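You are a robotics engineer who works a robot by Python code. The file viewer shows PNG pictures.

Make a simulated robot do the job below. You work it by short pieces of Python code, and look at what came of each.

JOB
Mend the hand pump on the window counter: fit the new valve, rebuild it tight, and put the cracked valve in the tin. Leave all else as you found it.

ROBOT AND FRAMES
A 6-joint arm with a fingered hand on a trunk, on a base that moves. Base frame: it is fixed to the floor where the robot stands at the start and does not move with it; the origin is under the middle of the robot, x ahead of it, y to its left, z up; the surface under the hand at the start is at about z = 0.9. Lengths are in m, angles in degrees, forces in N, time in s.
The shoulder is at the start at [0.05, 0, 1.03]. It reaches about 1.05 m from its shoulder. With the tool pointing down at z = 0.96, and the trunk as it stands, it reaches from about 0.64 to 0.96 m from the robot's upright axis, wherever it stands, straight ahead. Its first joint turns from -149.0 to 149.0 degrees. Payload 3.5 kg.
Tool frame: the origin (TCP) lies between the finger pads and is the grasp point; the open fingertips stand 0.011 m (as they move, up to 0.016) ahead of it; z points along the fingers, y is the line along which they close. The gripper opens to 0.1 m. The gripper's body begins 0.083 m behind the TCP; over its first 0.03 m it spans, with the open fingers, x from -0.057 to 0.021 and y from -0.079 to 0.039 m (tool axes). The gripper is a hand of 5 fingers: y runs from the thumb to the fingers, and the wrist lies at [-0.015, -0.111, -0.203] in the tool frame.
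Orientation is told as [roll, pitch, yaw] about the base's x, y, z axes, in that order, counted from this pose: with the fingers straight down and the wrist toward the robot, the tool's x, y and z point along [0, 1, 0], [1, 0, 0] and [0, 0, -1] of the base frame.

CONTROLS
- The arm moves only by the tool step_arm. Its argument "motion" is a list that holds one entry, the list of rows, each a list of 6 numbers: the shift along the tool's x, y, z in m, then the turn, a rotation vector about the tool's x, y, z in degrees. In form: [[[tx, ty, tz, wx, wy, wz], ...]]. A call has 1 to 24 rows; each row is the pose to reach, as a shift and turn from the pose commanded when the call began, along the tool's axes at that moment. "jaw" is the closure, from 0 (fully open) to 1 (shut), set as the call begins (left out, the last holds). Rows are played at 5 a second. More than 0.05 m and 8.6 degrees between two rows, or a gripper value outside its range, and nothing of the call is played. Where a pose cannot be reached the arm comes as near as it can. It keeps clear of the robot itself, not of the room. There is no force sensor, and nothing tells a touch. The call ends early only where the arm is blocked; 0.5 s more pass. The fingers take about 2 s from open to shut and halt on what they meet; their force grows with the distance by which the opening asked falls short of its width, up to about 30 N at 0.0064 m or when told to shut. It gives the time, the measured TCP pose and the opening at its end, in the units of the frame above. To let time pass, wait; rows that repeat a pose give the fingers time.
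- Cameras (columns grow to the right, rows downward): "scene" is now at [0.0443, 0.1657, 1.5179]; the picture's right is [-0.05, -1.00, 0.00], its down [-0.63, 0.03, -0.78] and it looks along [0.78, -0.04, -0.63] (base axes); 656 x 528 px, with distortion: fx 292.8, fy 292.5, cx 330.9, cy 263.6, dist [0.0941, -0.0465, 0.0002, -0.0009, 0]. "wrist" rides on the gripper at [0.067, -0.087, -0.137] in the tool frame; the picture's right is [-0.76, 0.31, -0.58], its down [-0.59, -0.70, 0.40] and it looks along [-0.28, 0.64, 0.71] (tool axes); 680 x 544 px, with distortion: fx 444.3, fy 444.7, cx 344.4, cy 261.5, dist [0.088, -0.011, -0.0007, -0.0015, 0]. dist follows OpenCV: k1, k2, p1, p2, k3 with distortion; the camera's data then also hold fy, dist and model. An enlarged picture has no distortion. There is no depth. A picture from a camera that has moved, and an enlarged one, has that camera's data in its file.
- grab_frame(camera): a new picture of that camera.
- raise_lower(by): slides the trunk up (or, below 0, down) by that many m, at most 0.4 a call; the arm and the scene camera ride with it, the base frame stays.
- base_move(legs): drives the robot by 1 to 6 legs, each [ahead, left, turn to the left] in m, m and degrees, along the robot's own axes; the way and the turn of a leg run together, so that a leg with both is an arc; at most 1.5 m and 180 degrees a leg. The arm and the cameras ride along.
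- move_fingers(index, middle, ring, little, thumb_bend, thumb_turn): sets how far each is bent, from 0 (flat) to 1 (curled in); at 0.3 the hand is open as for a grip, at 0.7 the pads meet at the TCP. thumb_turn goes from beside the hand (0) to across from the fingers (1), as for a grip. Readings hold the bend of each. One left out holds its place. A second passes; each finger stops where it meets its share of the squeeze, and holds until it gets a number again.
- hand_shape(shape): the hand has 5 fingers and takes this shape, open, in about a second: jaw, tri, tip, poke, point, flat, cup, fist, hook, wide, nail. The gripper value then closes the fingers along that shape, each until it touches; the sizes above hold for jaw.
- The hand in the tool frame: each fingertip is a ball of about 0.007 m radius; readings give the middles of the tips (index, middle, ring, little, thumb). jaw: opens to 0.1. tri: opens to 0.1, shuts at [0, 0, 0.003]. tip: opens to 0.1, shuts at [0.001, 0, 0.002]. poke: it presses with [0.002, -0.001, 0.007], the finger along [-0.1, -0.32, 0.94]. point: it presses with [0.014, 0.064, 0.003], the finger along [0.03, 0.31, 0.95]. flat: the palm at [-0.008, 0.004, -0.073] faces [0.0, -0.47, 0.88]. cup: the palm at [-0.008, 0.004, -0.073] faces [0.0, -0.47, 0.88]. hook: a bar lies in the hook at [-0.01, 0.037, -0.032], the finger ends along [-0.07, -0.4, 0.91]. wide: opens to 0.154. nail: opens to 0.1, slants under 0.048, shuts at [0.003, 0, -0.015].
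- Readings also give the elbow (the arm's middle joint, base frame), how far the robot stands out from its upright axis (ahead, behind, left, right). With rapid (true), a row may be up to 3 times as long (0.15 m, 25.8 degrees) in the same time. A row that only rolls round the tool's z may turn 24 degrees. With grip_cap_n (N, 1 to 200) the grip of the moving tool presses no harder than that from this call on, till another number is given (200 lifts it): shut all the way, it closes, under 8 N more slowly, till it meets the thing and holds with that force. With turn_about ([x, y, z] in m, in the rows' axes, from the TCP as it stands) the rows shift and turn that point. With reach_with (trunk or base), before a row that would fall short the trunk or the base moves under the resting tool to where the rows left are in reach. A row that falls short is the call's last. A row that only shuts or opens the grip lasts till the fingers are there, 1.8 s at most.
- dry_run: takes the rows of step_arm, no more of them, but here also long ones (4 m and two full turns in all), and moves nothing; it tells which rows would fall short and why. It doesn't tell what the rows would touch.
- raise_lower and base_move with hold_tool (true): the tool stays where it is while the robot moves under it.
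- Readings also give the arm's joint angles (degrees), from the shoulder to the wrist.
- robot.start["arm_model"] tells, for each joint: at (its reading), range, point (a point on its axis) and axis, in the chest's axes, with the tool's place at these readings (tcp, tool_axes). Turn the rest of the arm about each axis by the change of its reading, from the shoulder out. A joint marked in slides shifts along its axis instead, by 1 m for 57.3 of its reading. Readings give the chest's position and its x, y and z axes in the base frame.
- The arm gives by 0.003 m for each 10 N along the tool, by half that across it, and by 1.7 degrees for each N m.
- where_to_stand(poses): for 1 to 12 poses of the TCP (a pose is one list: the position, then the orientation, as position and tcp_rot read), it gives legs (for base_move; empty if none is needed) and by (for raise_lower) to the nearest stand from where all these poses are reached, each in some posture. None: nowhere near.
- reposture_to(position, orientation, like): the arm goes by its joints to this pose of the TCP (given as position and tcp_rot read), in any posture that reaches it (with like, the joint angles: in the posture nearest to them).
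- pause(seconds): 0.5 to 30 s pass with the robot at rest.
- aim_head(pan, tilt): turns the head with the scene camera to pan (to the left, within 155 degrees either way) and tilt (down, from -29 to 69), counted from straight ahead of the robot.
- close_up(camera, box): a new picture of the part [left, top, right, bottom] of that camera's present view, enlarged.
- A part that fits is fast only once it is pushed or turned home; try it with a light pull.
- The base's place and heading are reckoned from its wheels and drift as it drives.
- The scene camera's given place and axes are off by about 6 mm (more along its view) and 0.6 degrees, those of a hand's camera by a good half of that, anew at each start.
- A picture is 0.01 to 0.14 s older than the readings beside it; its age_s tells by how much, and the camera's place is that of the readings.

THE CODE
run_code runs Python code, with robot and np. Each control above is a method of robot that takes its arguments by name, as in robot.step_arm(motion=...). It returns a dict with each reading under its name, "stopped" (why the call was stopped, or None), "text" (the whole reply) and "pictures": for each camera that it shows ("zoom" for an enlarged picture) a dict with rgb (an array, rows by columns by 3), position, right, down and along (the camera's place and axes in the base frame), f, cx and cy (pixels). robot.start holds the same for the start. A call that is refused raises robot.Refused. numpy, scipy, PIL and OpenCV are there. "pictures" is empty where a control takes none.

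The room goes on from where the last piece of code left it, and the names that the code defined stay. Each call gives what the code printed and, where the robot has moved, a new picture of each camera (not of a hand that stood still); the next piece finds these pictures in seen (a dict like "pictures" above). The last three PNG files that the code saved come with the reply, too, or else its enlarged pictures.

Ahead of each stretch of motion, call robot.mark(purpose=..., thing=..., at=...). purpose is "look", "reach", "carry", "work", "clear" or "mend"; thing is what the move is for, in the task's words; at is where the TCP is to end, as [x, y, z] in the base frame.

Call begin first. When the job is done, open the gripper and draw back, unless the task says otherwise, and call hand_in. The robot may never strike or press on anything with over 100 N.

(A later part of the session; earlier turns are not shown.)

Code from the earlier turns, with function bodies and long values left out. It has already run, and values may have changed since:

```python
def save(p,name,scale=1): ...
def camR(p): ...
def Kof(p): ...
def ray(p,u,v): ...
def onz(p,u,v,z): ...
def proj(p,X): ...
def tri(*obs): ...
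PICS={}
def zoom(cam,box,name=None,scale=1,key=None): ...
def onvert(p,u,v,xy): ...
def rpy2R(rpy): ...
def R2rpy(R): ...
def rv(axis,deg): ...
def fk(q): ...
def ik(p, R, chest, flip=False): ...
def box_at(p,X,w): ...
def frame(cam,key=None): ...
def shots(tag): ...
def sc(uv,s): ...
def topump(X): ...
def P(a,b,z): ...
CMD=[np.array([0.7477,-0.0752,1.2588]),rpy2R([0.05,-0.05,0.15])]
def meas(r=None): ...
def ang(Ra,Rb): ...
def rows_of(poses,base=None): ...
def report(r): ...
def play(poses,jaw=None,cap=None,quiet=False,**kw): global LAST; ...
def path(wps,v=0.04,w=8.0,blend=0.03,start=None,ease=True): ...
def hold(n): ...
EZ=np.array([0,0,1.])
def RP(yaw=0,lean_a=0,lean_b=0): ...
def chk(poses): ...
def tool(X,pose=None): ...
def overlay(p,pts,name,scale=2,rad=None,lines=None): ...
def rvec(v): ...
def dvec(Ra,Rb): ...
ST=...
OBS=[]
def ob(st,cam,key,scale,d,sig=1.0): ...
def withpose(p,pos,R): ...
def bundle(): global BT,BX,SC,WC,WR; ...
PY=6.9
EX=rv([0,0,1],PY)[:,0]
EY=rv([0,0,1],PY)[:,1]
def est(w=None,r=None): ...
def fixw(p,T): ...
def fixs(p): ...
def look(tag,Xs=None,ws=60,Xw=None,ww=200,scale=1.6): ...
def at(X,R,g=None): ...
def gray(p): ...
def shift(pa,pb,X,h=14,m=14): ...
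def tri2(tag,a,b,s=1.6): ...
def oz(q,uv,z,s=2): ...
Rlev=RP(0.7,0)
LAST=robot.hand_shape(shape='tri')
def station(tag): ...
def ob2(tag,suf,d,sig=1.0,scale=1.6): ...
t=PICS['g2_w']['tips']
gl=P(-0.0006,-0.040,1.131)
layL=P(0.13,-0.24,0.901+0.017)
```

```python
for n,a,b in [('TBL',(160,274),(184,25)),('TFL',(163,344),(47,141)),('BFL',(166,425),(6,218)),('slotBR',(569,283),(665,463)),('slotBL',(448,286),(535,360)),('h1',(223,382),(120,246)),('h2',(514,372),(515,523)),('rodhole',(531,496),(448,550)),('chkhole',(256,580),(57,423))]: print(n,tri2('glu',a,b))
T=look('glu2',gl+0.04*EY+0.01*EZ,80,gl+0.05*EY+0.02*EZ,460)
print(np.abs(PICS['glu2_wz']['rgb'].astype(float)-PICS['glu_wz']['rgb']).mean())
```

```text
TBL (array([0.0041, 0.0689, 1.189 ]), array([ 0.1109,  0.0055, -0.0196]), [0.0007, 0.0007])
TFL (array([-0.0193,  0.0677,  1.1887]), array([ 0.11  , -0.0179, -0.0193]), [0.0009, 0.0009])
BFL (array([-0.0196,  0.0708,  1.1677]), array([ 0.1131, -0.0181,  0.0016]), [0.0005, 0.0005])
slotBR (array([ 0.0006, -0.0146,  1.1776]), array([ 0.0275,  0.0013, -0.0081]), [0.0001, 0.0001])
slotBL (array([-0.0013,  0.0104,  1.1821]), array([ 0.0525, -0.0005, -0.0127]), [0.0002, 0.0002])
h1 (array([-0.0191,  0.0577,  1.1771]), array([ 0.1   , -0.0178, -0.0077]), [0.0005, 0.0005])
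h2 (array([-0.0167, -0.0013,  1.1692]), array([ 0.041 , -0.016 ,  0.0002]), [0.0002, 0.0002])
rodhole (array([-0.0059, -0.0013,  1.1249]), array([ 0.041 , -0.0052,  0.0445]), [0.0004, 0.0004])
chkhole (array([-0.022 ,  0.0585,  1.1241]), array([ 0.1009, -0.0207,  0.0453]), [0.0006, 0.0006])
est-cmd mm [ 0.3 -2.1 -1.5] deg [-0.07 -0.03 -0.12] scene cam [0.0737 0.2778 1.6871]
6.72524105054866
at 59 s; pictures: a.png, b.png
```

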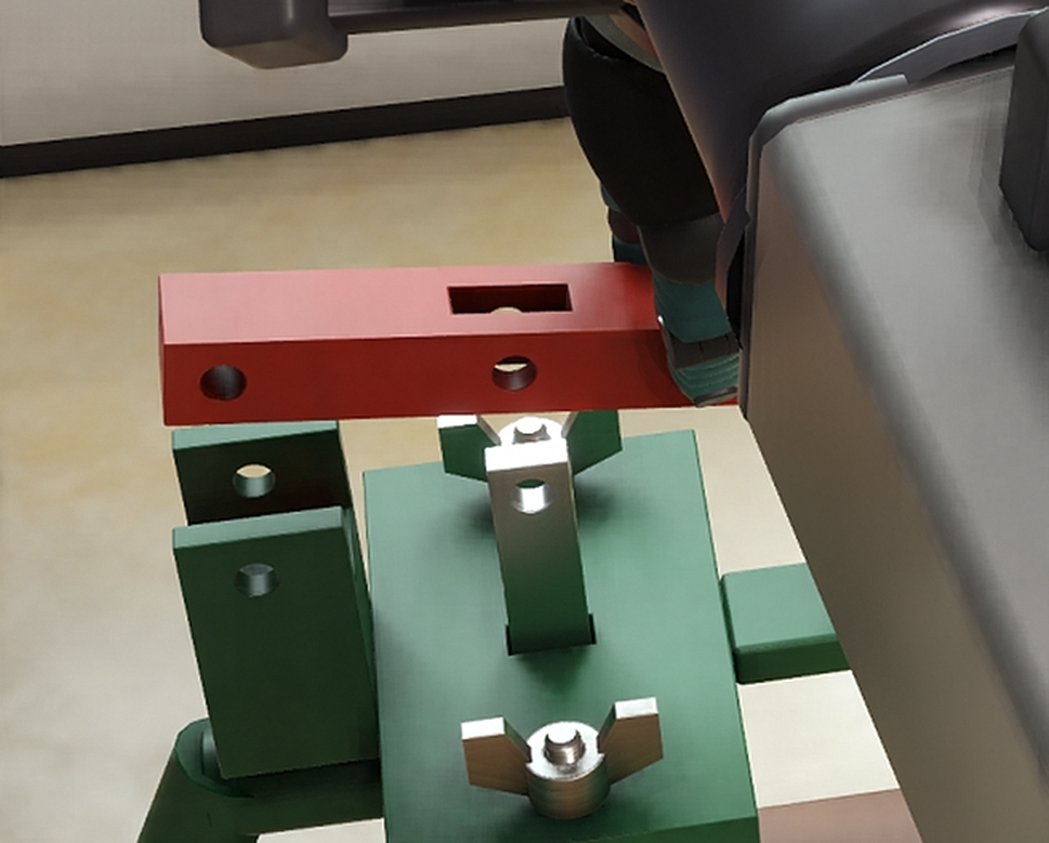

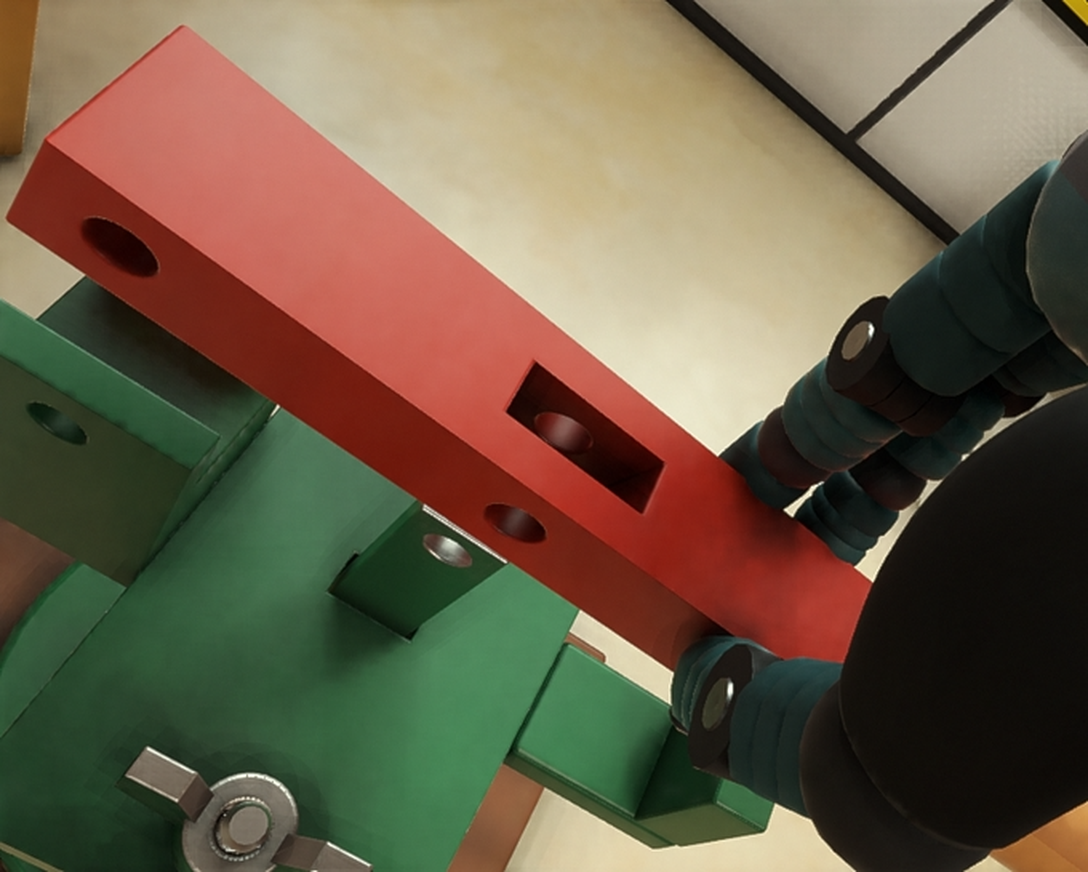

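```python
RlevT=rv(EZ,-2)@rv(EX,-7.5)@Rlev
wp=[(P(0.06,-0.17,1.175),RlevT),(P(0.13,-0.245,1.10),RlevT),(layL+0.012*EZ,RlevT)]
chk(wp)
play(path(wp,v=0.035,blend=[0.04,0.04]),cap=30)
print(LAST['fingertips'],LAST['bend'])
T=look('ll',layL+0.04*EY,80,layL+0.05*EY+0.0*EZ,460)
```

```text
[ 0.06  -0.17   1.175] [-10. 106.   0.  10.  -9. -70.   2.] True
[ 0.13  -0.245  1.1  ] [ -4.  99.   0.  13.  -5. -61.  -4.] True
[ 0.13 -0.24  0.93] [ -4.  85.   0.  13.  -7. -48.  -1.] True
t 63.0 pump [ 0.1289 -0.2413  0.9287] rpy [-7.7, 0.2, 5.4] err mm(pump axes) [-1.1 -1.3 -1.3] rot err [-0.2  0.1 -0.2] gap 0.0001 stopped None
[[0.0082, 0.0067, 0.002], [-0.0101, -0.0068, -0.0023], [-0.0228, -0.0187, -0.0489], [-0.0308, -0.0167, -0.059], [0.0002, 0.006, -0.0009]] [0.7, 0.77, 0.99, 1.0, 0.72, 1.0]
est-cmd mm [-1.7 -2.6 -0.6] deg [-0.17  0.11 -0.14] scene cam [0.0736 0.277  1.6872]
at 63 s; pictures: scene, wrist, a.png, b.png
```

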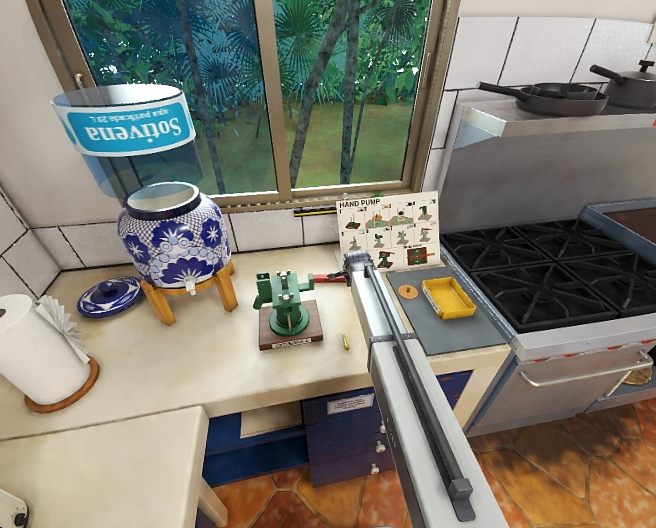

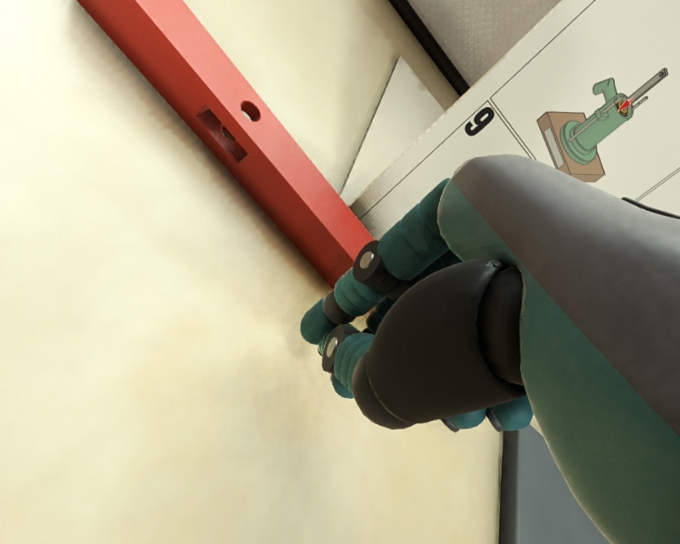

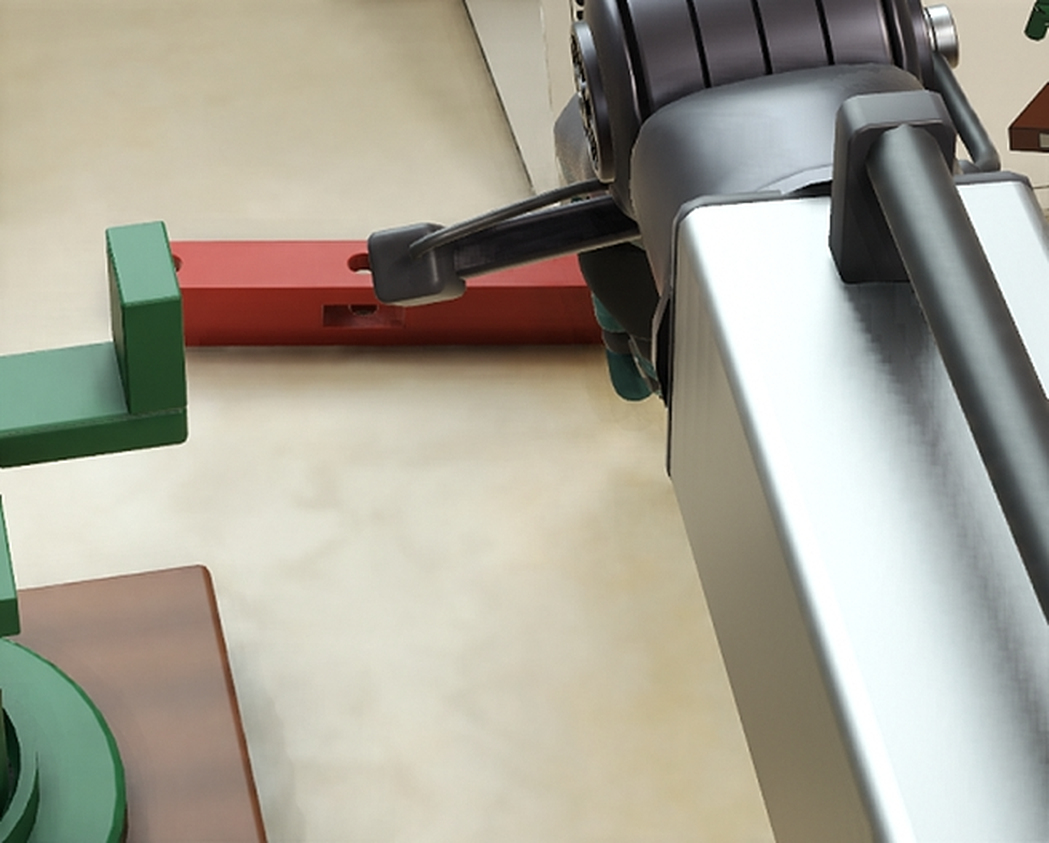

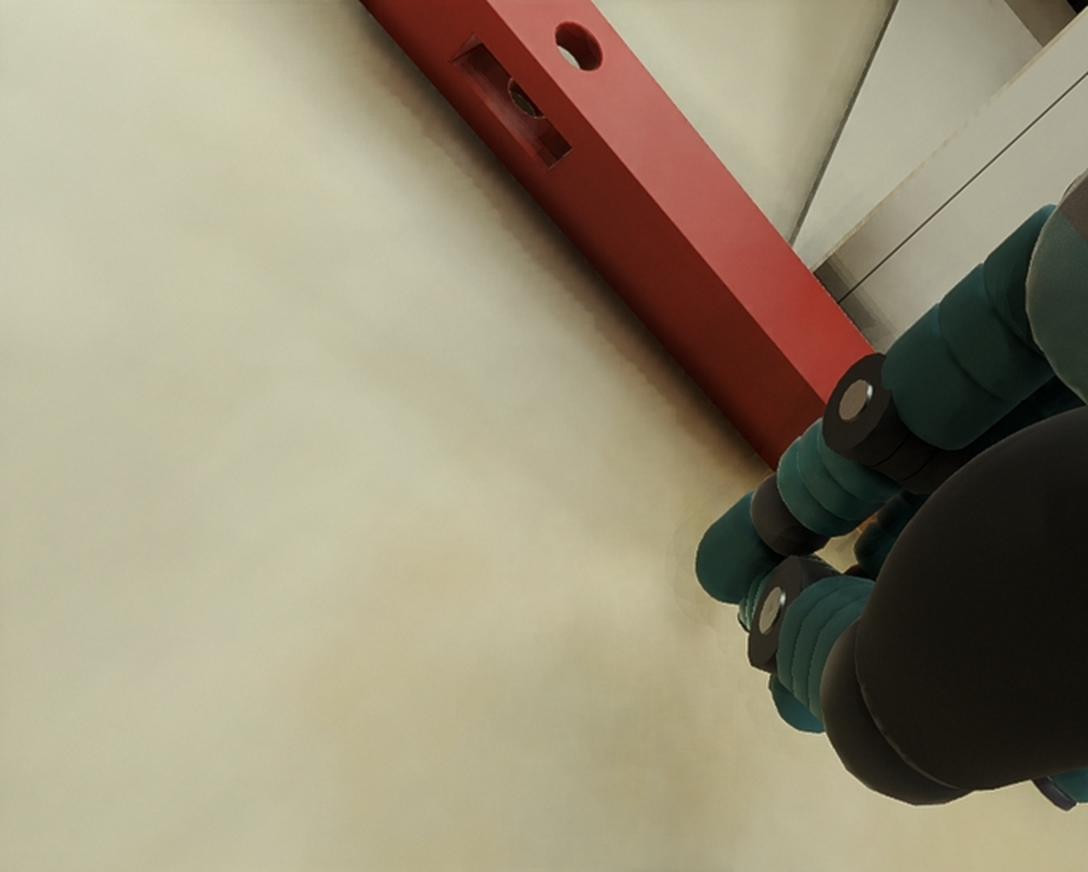

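```python
for n,a,b in [('hole',(362,262),(578,46)),('slotTL',(325,306),(474,32)),('slotBR',(403,327),(551,170))]: print(n,tri2('ll',a,b))
w=PICS['ll_w']
for uv in [(80,0),(330,288)]: print('bottom edge',topump(onz(w,*uv,0.901)))
for uv in [(137,0),(362,250)]: print('top near edge',topump(onz(w,*uv,0.925)))
q=fixw(zoom('wrist',[160,60,300,172],'a.png',1.5),w['T'])
s=PICS['ll_s']
q=fixs(zoom('scene',box_at(s,[1.02,-0.02,0.98],150),'b.png',1.6))
ref=fixs(PICS['p1_sheet'])
for n in ('faTL','faBL','grid','matc','valve'): print(n,shift(ref,q,BX[n]))
PICS['r3_top']=fixs(zoom('scene',box_at(s,P(-0.0,0.0,1.10),70),'c.png',2))
```

```text
hole (array([ 0.2103, -0.1653,  0.917 ]), array([0.0803, 0.0801, 0.0014]), [0.0006, 0.0006])
slotTL (array([ 0.1918, -0.1508,  0.9182]), array([ 0.094 ,  0.0612, -0.0017]), [0.0001, 0.0001])
slotBR (array([ 0.1981, -0.1765,  0.8995]), array([0.0712, 0.0683, 0.0203]), [0.0006, 0.0006])
bottom edge [ 0.2034 -0.0952  0.901 ]
bottom edge [ 0.1747 -0.247   0.901 ]
top near edge [ 0.1995 -0.1124  0.925 ]
top near edge [ 0.1855 -0.2416  0.925 ]
faTL (array([-0.1962, -0.1392]), 0.9468874931335449)
faBL (array([-0.1148, -0.1689]), 0.9659347534179688)
grid (array([-0.2657, -0.209 ]), 0.9334348440170288)
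matc (array([-0.2447, -0.098 ]), 0.9824882745742798)
valve (array([-0.1966, -0.0074]), 0.9581508040428162)
at 63 s; pictures: a.png, b.png, c.png
```

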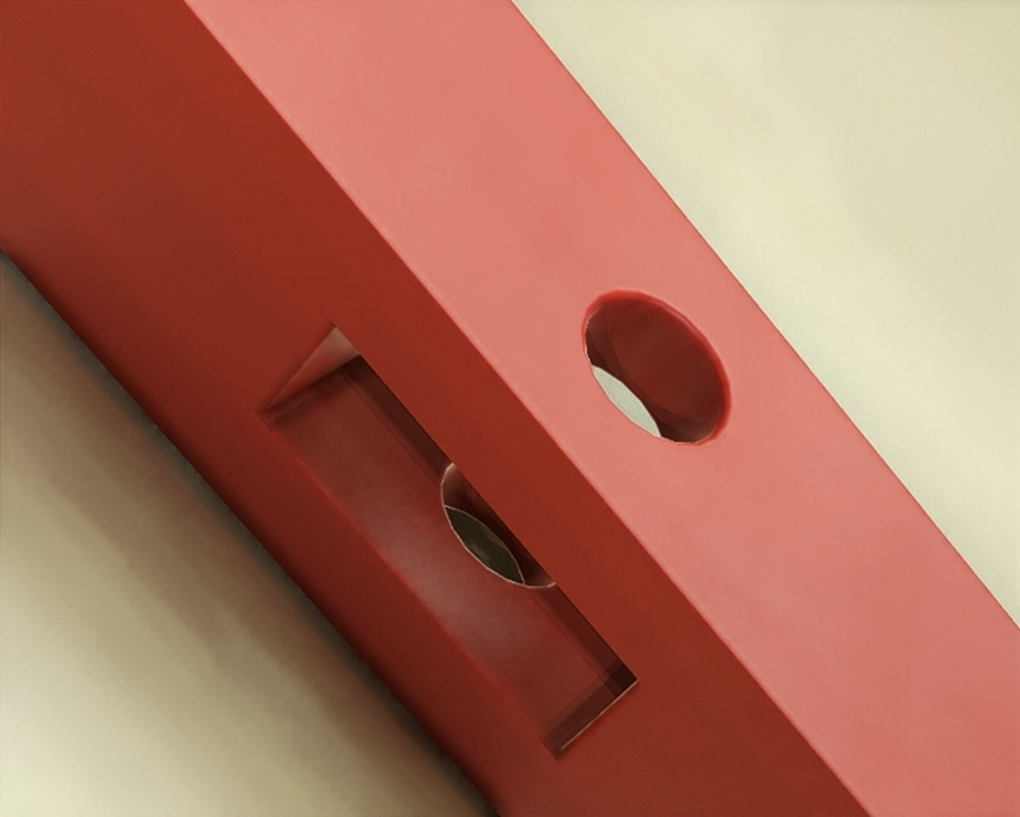

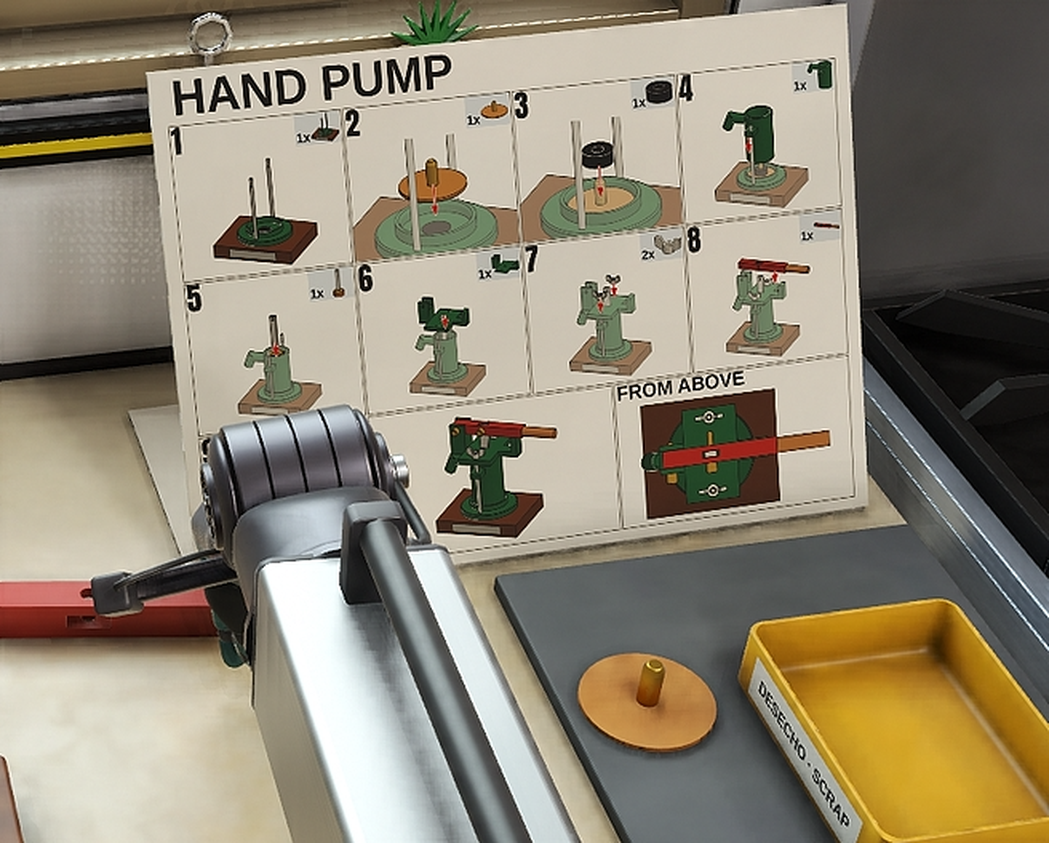

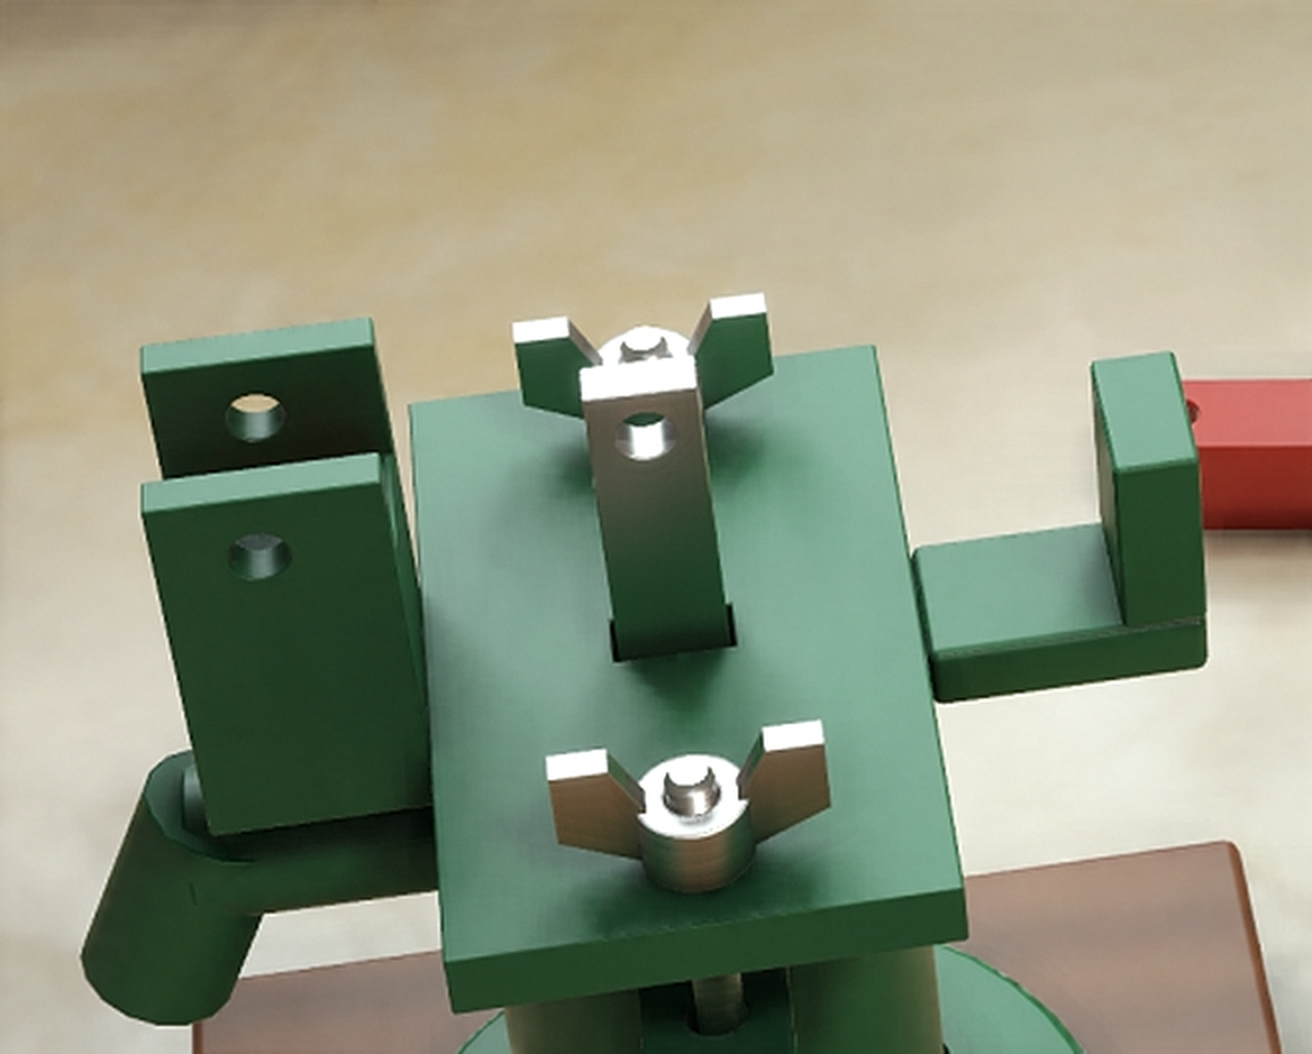

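```python
q=PICS['r3_top']
for n,uv,z in [('rodN',(690,777),1.0965),('rodF',(645,336),1.0965),('capFTL',(445,963),1.078),('capFTR',(963,889),1.078),('capBTL',(411,405),1.078),('capBTR',(875,345),1.078),('plFL',(582,402),1.133),('plFR',(696,388),1.133),('plBL',(581,370),1.133),('restFL',(1115,471),1.114),('restBR',(1172,352),1.114)]: print(n,oz(q,uv,z))
NN=P(-0.0522,-0.0012,0);NF=P(0.0518,-0.0005,0)
TIP=np.array([0.014,0.064,0.003])-0.007*np.array([0.03,0.31,0.95])
Rpt=lambda yaw: RP(yaw)@rv([1,0,0],18)
print(Rpt(35)@np.array([0.03,0.31,0.95]))
robot.mark(purpose='reach',thing='near wing nut',at=[float(x) for x in at(NN+1.098*EZ,Rpt(35),TIP)[0]])
play(path([(P(0.07,-0.23,1.02),RP(8))],v=0.04),quiet=True)
LAST=robot.hand_shape(shape='point');print(LAST['fingertips'],LAST['bend'])
TIP=np.array(LAST['fingertips'][0])
wp=[at(P(0.0,-0.16,1.17),Rpt(25),TIP),at(P(-0.066,-0.014,1.17),Rpt(35),TIP),at(P(-0.066,-0.014,1.125),Rpt(35),TIP)]
chk(wp)
play(path(wp,v=0.04,blend=[0.05,0.03]))
print(LAST['fingertips'],LAST['bend'])
T=look('n1',NN+1.12*EZ,70,NN+1.11*EZ,260)
```

```text
rodN [-0.0534 -0.0017  1.0965]
rodF [ 0.0528 -0.0008  1.0965]
capFTL [-0.0678  0.0382  1.078 ]
capFTR [-0.0667 -0.0412  1.078 ]
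capBTL [0.0639 0.0402 1.078 ]
capBTR [ 0.0653 -0.0393  1.078 ]
plFL [-0.0051  0.0085  1.133 ]
plFR [-0.005  -0.0092  1.133 ]
plBL [0.0026 0.0083 1.133 ]
restFL [-0.0149 -0.073   1.114 ]
restBR [ 0.0122 -0.0857  1.114 ]
[-0.0191  0.0232 -0.9993]
[[0.0143, 0.065, -0.0051], [-0.0103, -0.0193, -0.0421], [-0.0234, -0.0198, -0.0432], [-0.0357, -0.0172, -0.046], [0.018, 0.032, -0.0252]] [0.24, 0.98, 0.96, 0.94, 0.98, 0.59]
[-0.0514 -0.1998  1.1852] [ -3. 110.   0.   9.   9. -93. -27.] True
[-0.1097 -0.0621  1.1852] [-16. 111.   0.   6.   8. -94. -24.] True
[-0.1097 -0.0621  1.1402] [-16. 107.   0.   5.   8. -90. -24.] True
t 69.0 pump [-0.1091 -0.0625  1.1404] rpy [-0.1, 17.9, 41.8] err mm(pump axes) [ 0.6 -0.4  0.2] rot err [-0.  -0.1 -0.1] gap 0.0001 stopped None
[[0.0138, 0.0619, -0.0048], [-0.0105, -0.0184, -0.0457], [-0.0235, -0.0227, -0.051], [-0.0338, -0.0195, -0.0547], [0.0183, 0.0292, -0.0238]] [0.26, 1.0, 1.0, 1.0, 1.0, 0.87]
est-cmd mm [ 1.3 -1.4 -0.3] deg [ 0.02 -0.08 -0.03] scene cam [0.073  0.2775 1.6872]
at 69 s; pictures: scene, wrist, a.png, b.png
```

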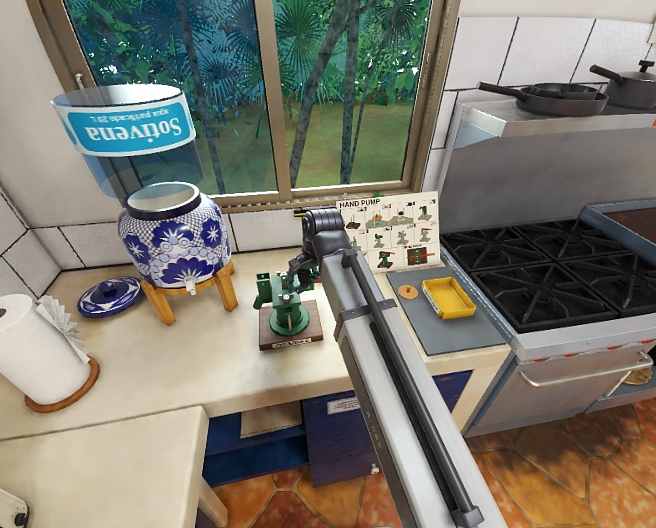

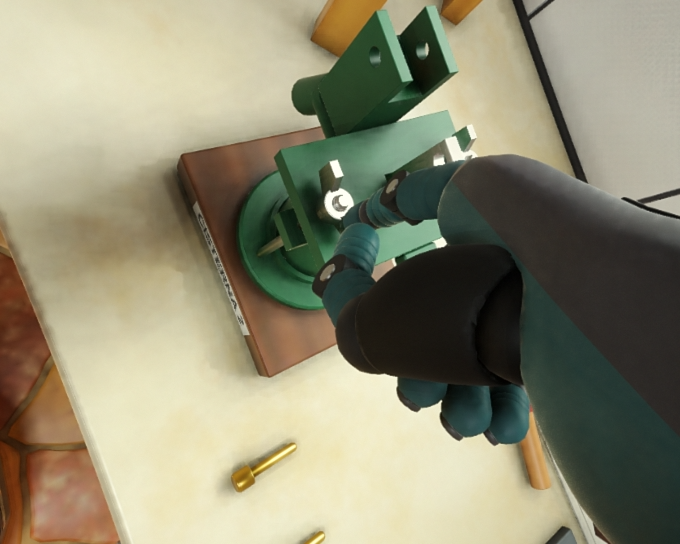

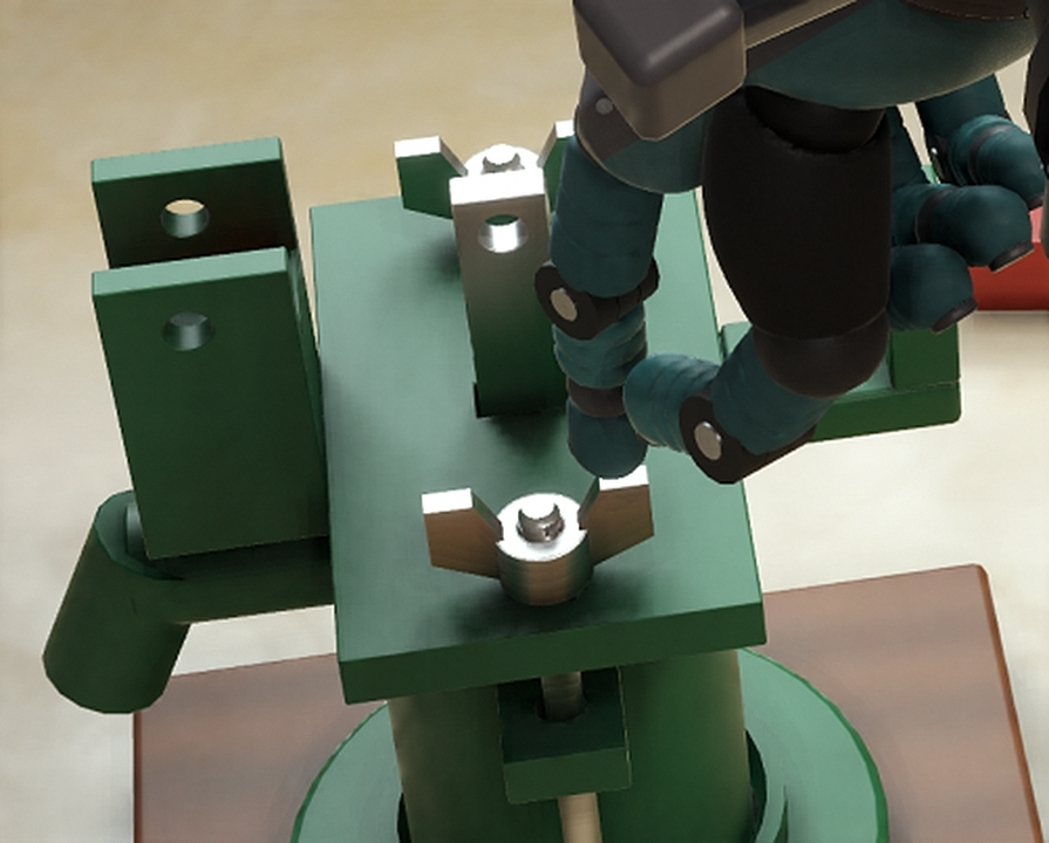

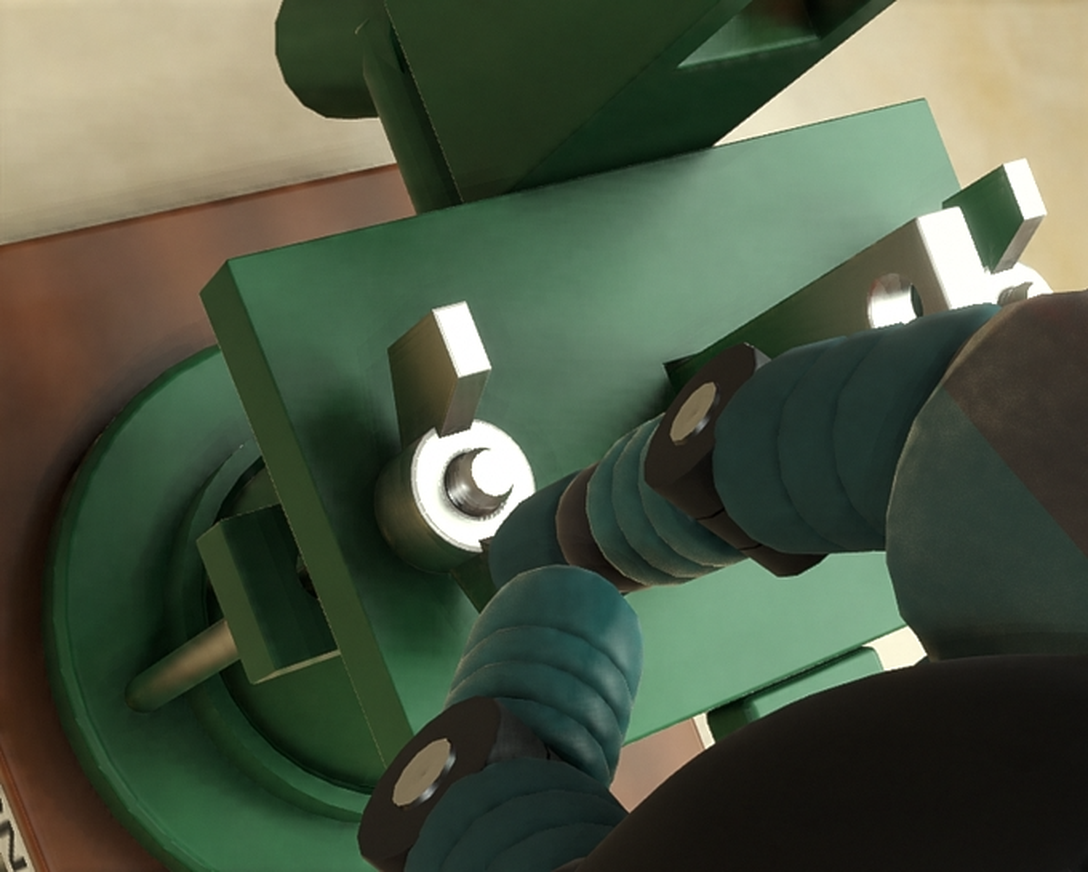

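```python
NN=P(-0.0525,-0.0015,0);NF=P(0.052,-0.0006,0)
TIP=np.array(LAST['fingertips'][0])
Rn=Rpt(35)
def circ(C,th,z,R,r=0.019): return at(C+r*(np.cos(np.radians(th))*EX+np.sin(np.radians(th))*EY)+z*EZ,R,TIP)
def arc(C,t0,t1,z0,z1,R,step=20,r=0.019):
    n=int(np.ceil(abs(t1-t0)/step));return [circ(C,t0+(t1-t0)*k/n,z0+(z1-z0)*k/n,R,r) for k in range(1,n+1)]
play(path([circ(NN,-145,1.108,Rn),circ(NN,-145,1.097,Rn)],v=0.012,blend=0.004),quiet=True)
robot.mark(purpose='work',thing='near wing nut',at=[float(x) for x in circ(NN,-95,1.097,Rn)[0]])
play(arc(NN,-145,-95,1.097,1.097,Rn,step=9))
print(LAST['fingertips'],LAST['bend'])
T=look('n1b',NN+1.10*EZ,60,NN+1.10*EZ,220)
```

```text
t 71.6 pump [-0.0991 -0.0657  1.1124] rpy [0.1, 18.0, 42.7] err mm(pump axes) [-3.5  0.6  0.8] rot err [0.1 0.1 0.8] gap 0.0001 stopped None
[[0.0179, 0.0578, -0.0021], [-0.0105, -0.0184, -0.0457], [-0.0235, -0.0227, -0.051], [-0.0338, -0.0195, -0.0547], [0.0183, 0.0292, -0.0238]] [0.29, 1.0, 1.0, 1.0, 1.0, 0.87]
est-cmd mm [-2.9  0.2  0.7] deg [0.09 0.07 0.79] scene cam [0.0714 0.2778 1.6872]
at 72 s; pictures: scene, wrist, a.png, b.png
```

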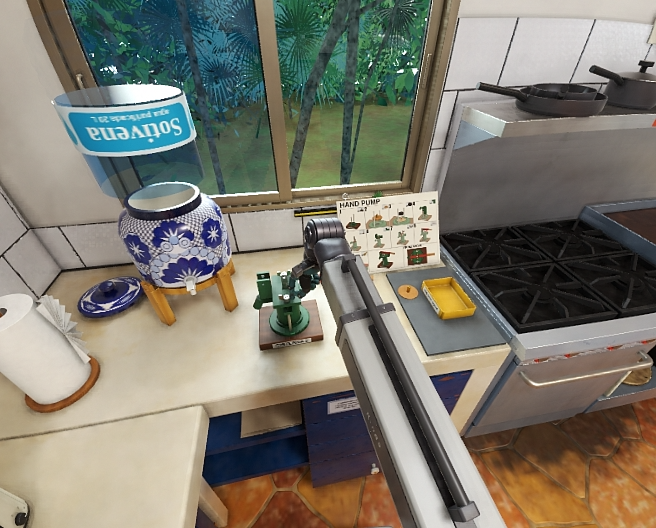

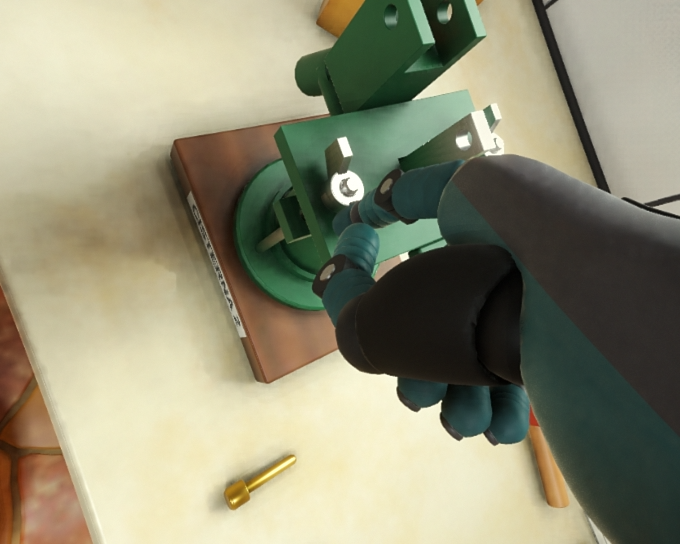

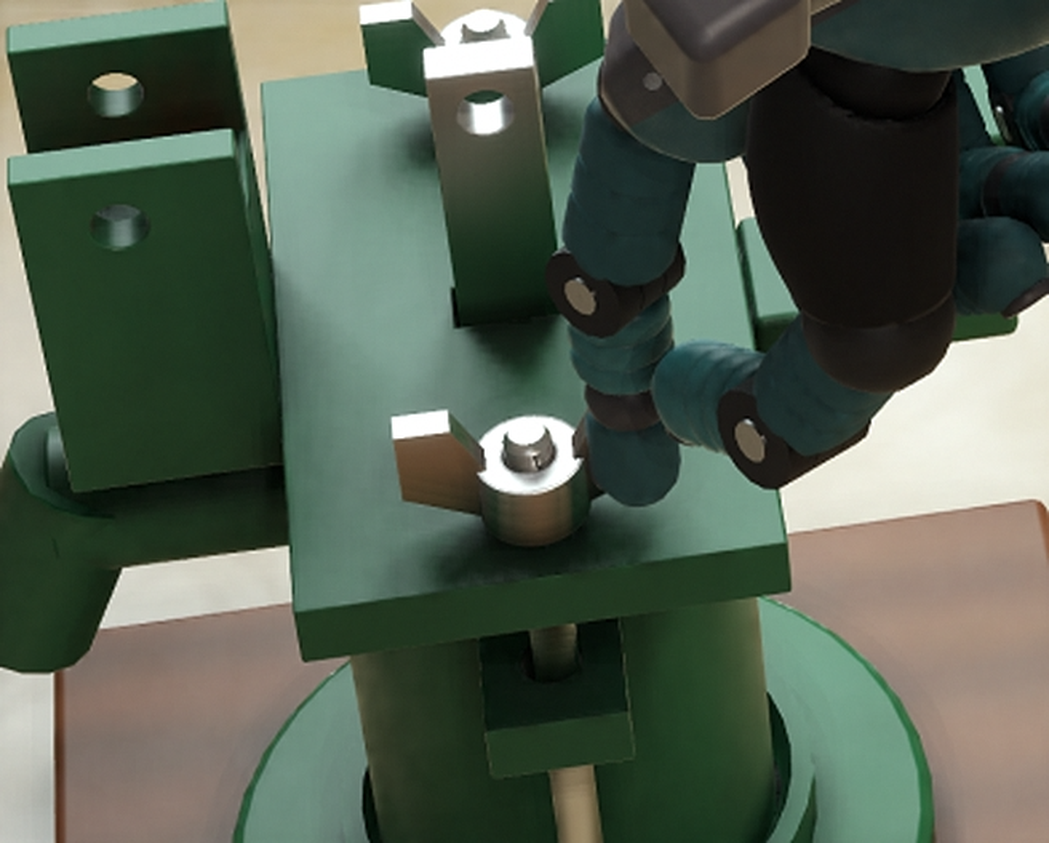

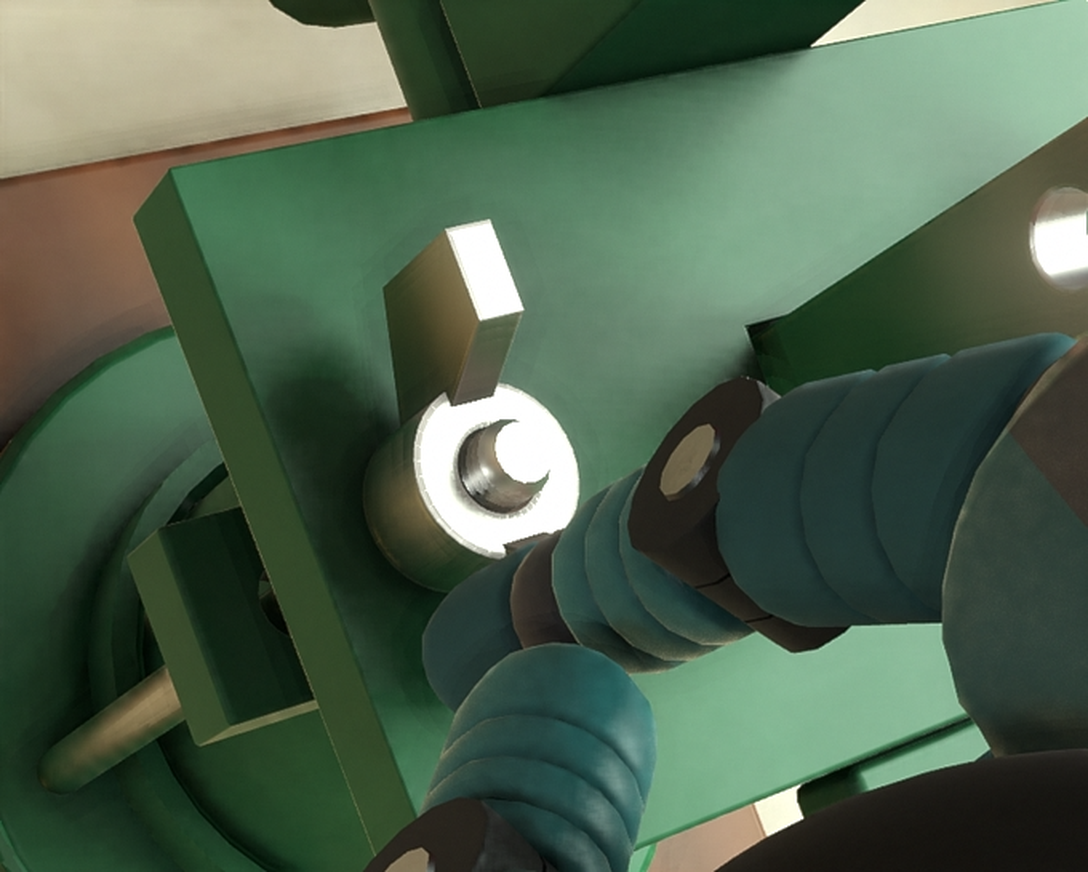

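```python
play(arc(NN,-95,-79,1.097,1.097,Rn,step=6))
print(LAST['fingertips'],LAST['bend'])
T=look('n1c',NN+1.10*EZ,60,NN+1.10*EZ,220)
```

```text
t 72.7 pump [-0.0958 -0.0658  1.1124] rpy [0.5, 17.9, 43.5] err mm(pump axes) [-5.4  0.2  0.8] rot err [0.4 0.2 1.4] gap 0.093 stopped None
[[0.0168, 0.0546, -0.0007], [-0.0105, -0.0184, -0.0457], [-0.0235, -0.0227, -0.051], [-0.0338, -0.0195, -0.0547], [0.0183, 0.0292, -0.0238]] [0.32, 1.0, 1.0, 1.0, 1.0, 0.87]
est-cmd mm [-5.2  1.   0.9] deg [0.45 0.2  1.51] scene cam [0.0694 0.2775 1.6874]
at 73 s; pictures: scene, wrist, a.png, b.png
```

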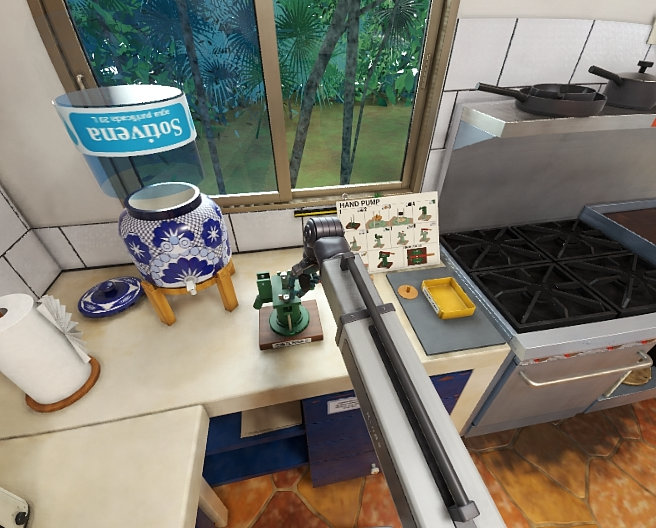

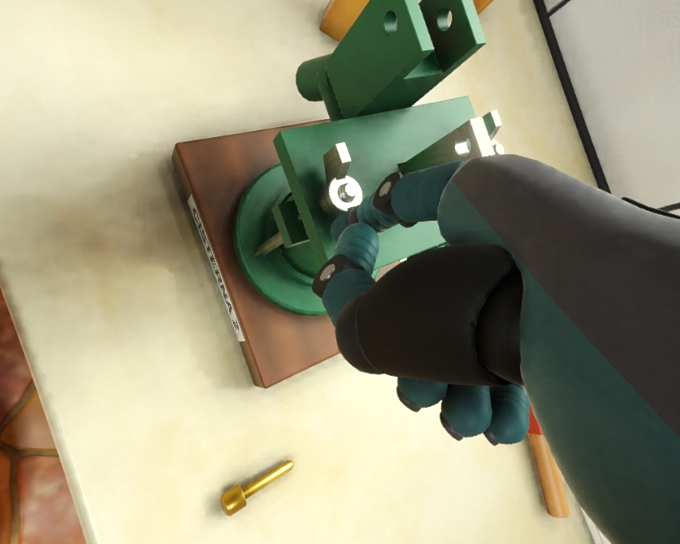

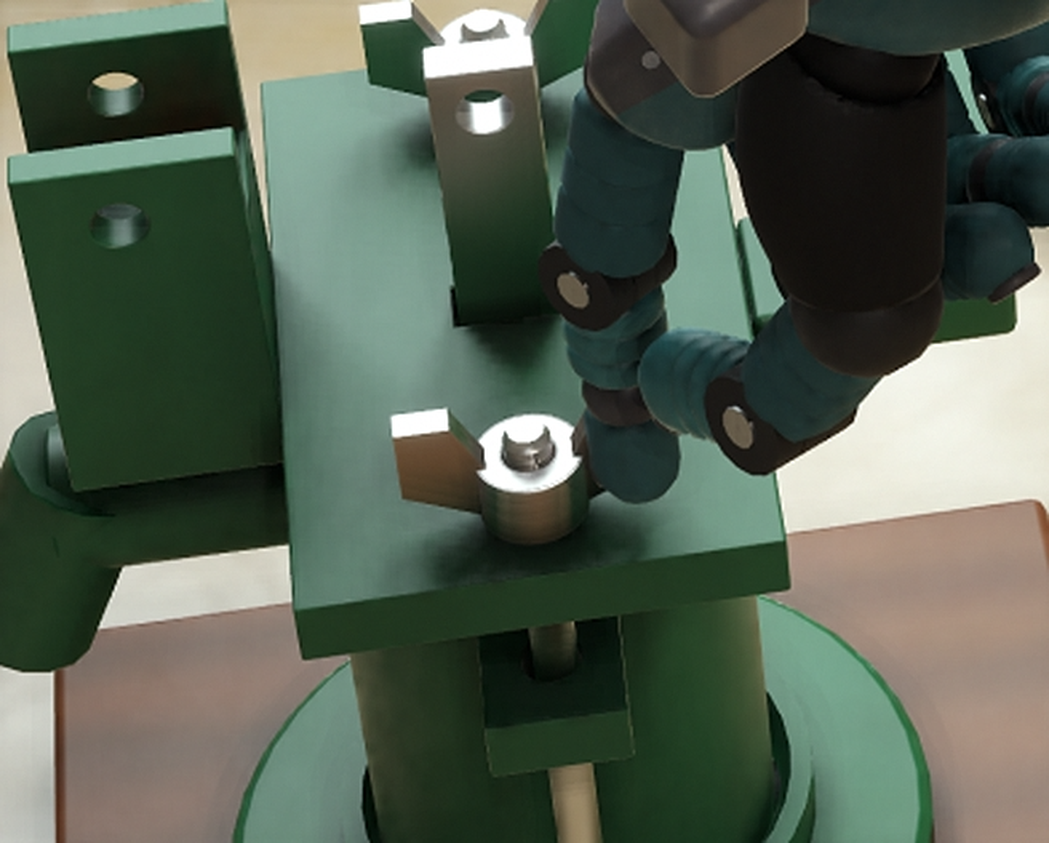

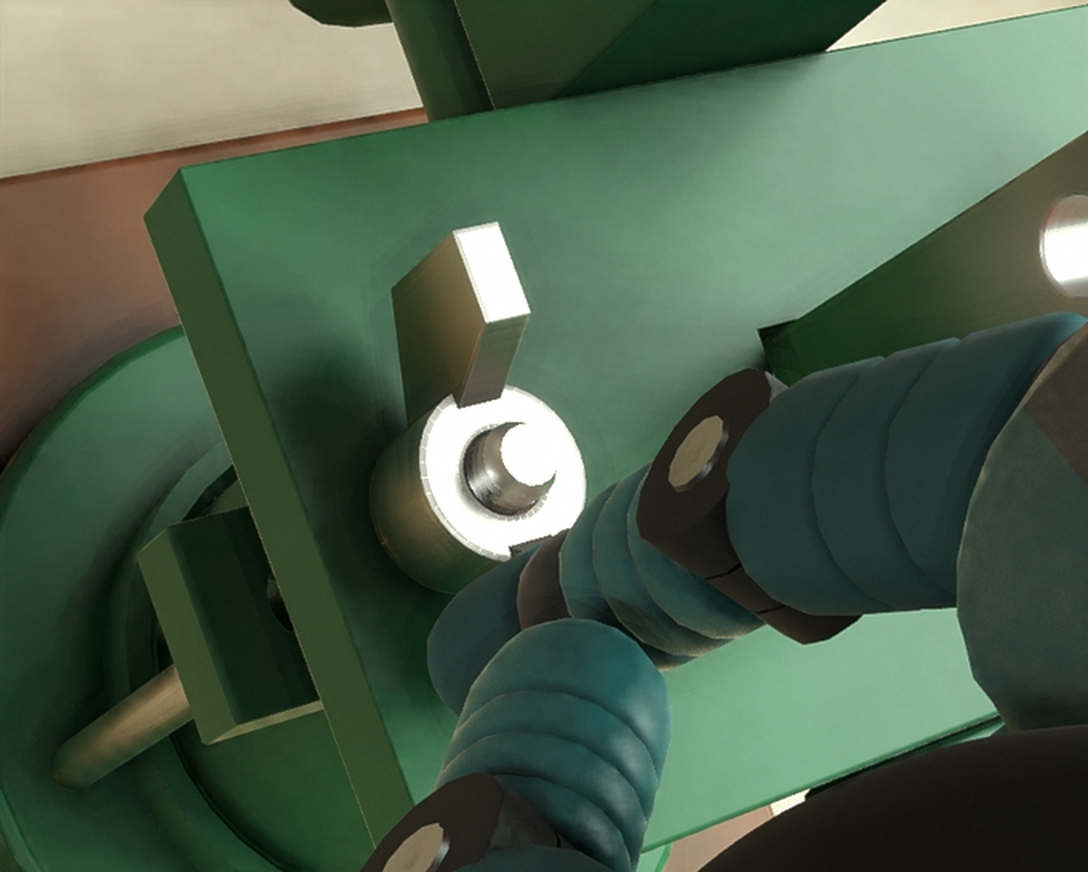

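```python
play(path([(CMD[0]+0.005*EX-0.0005*EY,Rn)],v=0.0018))
print(LAST['fingertips'],LAST['bend'])
T=look('n1d',NN+1.10*EZ,60,NN+1.10*EZ,220)
```

```text
t 74.2 pump [-0.0902 -0.0682  1.11  ] rpy [0.2, 18.4, 42.8] err mm(pump axes) [-4.8 -1.6 -1.6] rot err [-0.1  0.4  0.8] gap 0.093 stopped None
[[0.0055, 0.0631, -0.0035], [-0.0105, -0.0184, -0.0457], [-0.0235, -0.0227, -0.051], [-0.0338, -0.0195, -0.0547], [0.0183, 0.0292, -0.0238]] [0.26, 1.0, 1.0, 1.0, 1.0, 0.87]
est-cmd mm [-4.4 -1.7 -1.3] deg [-0.09  0.45  0.84] scene cam [0.0708 0.2767 1.6873]
at 74 s; pictures: scene, wrist, a.png, b.png
```

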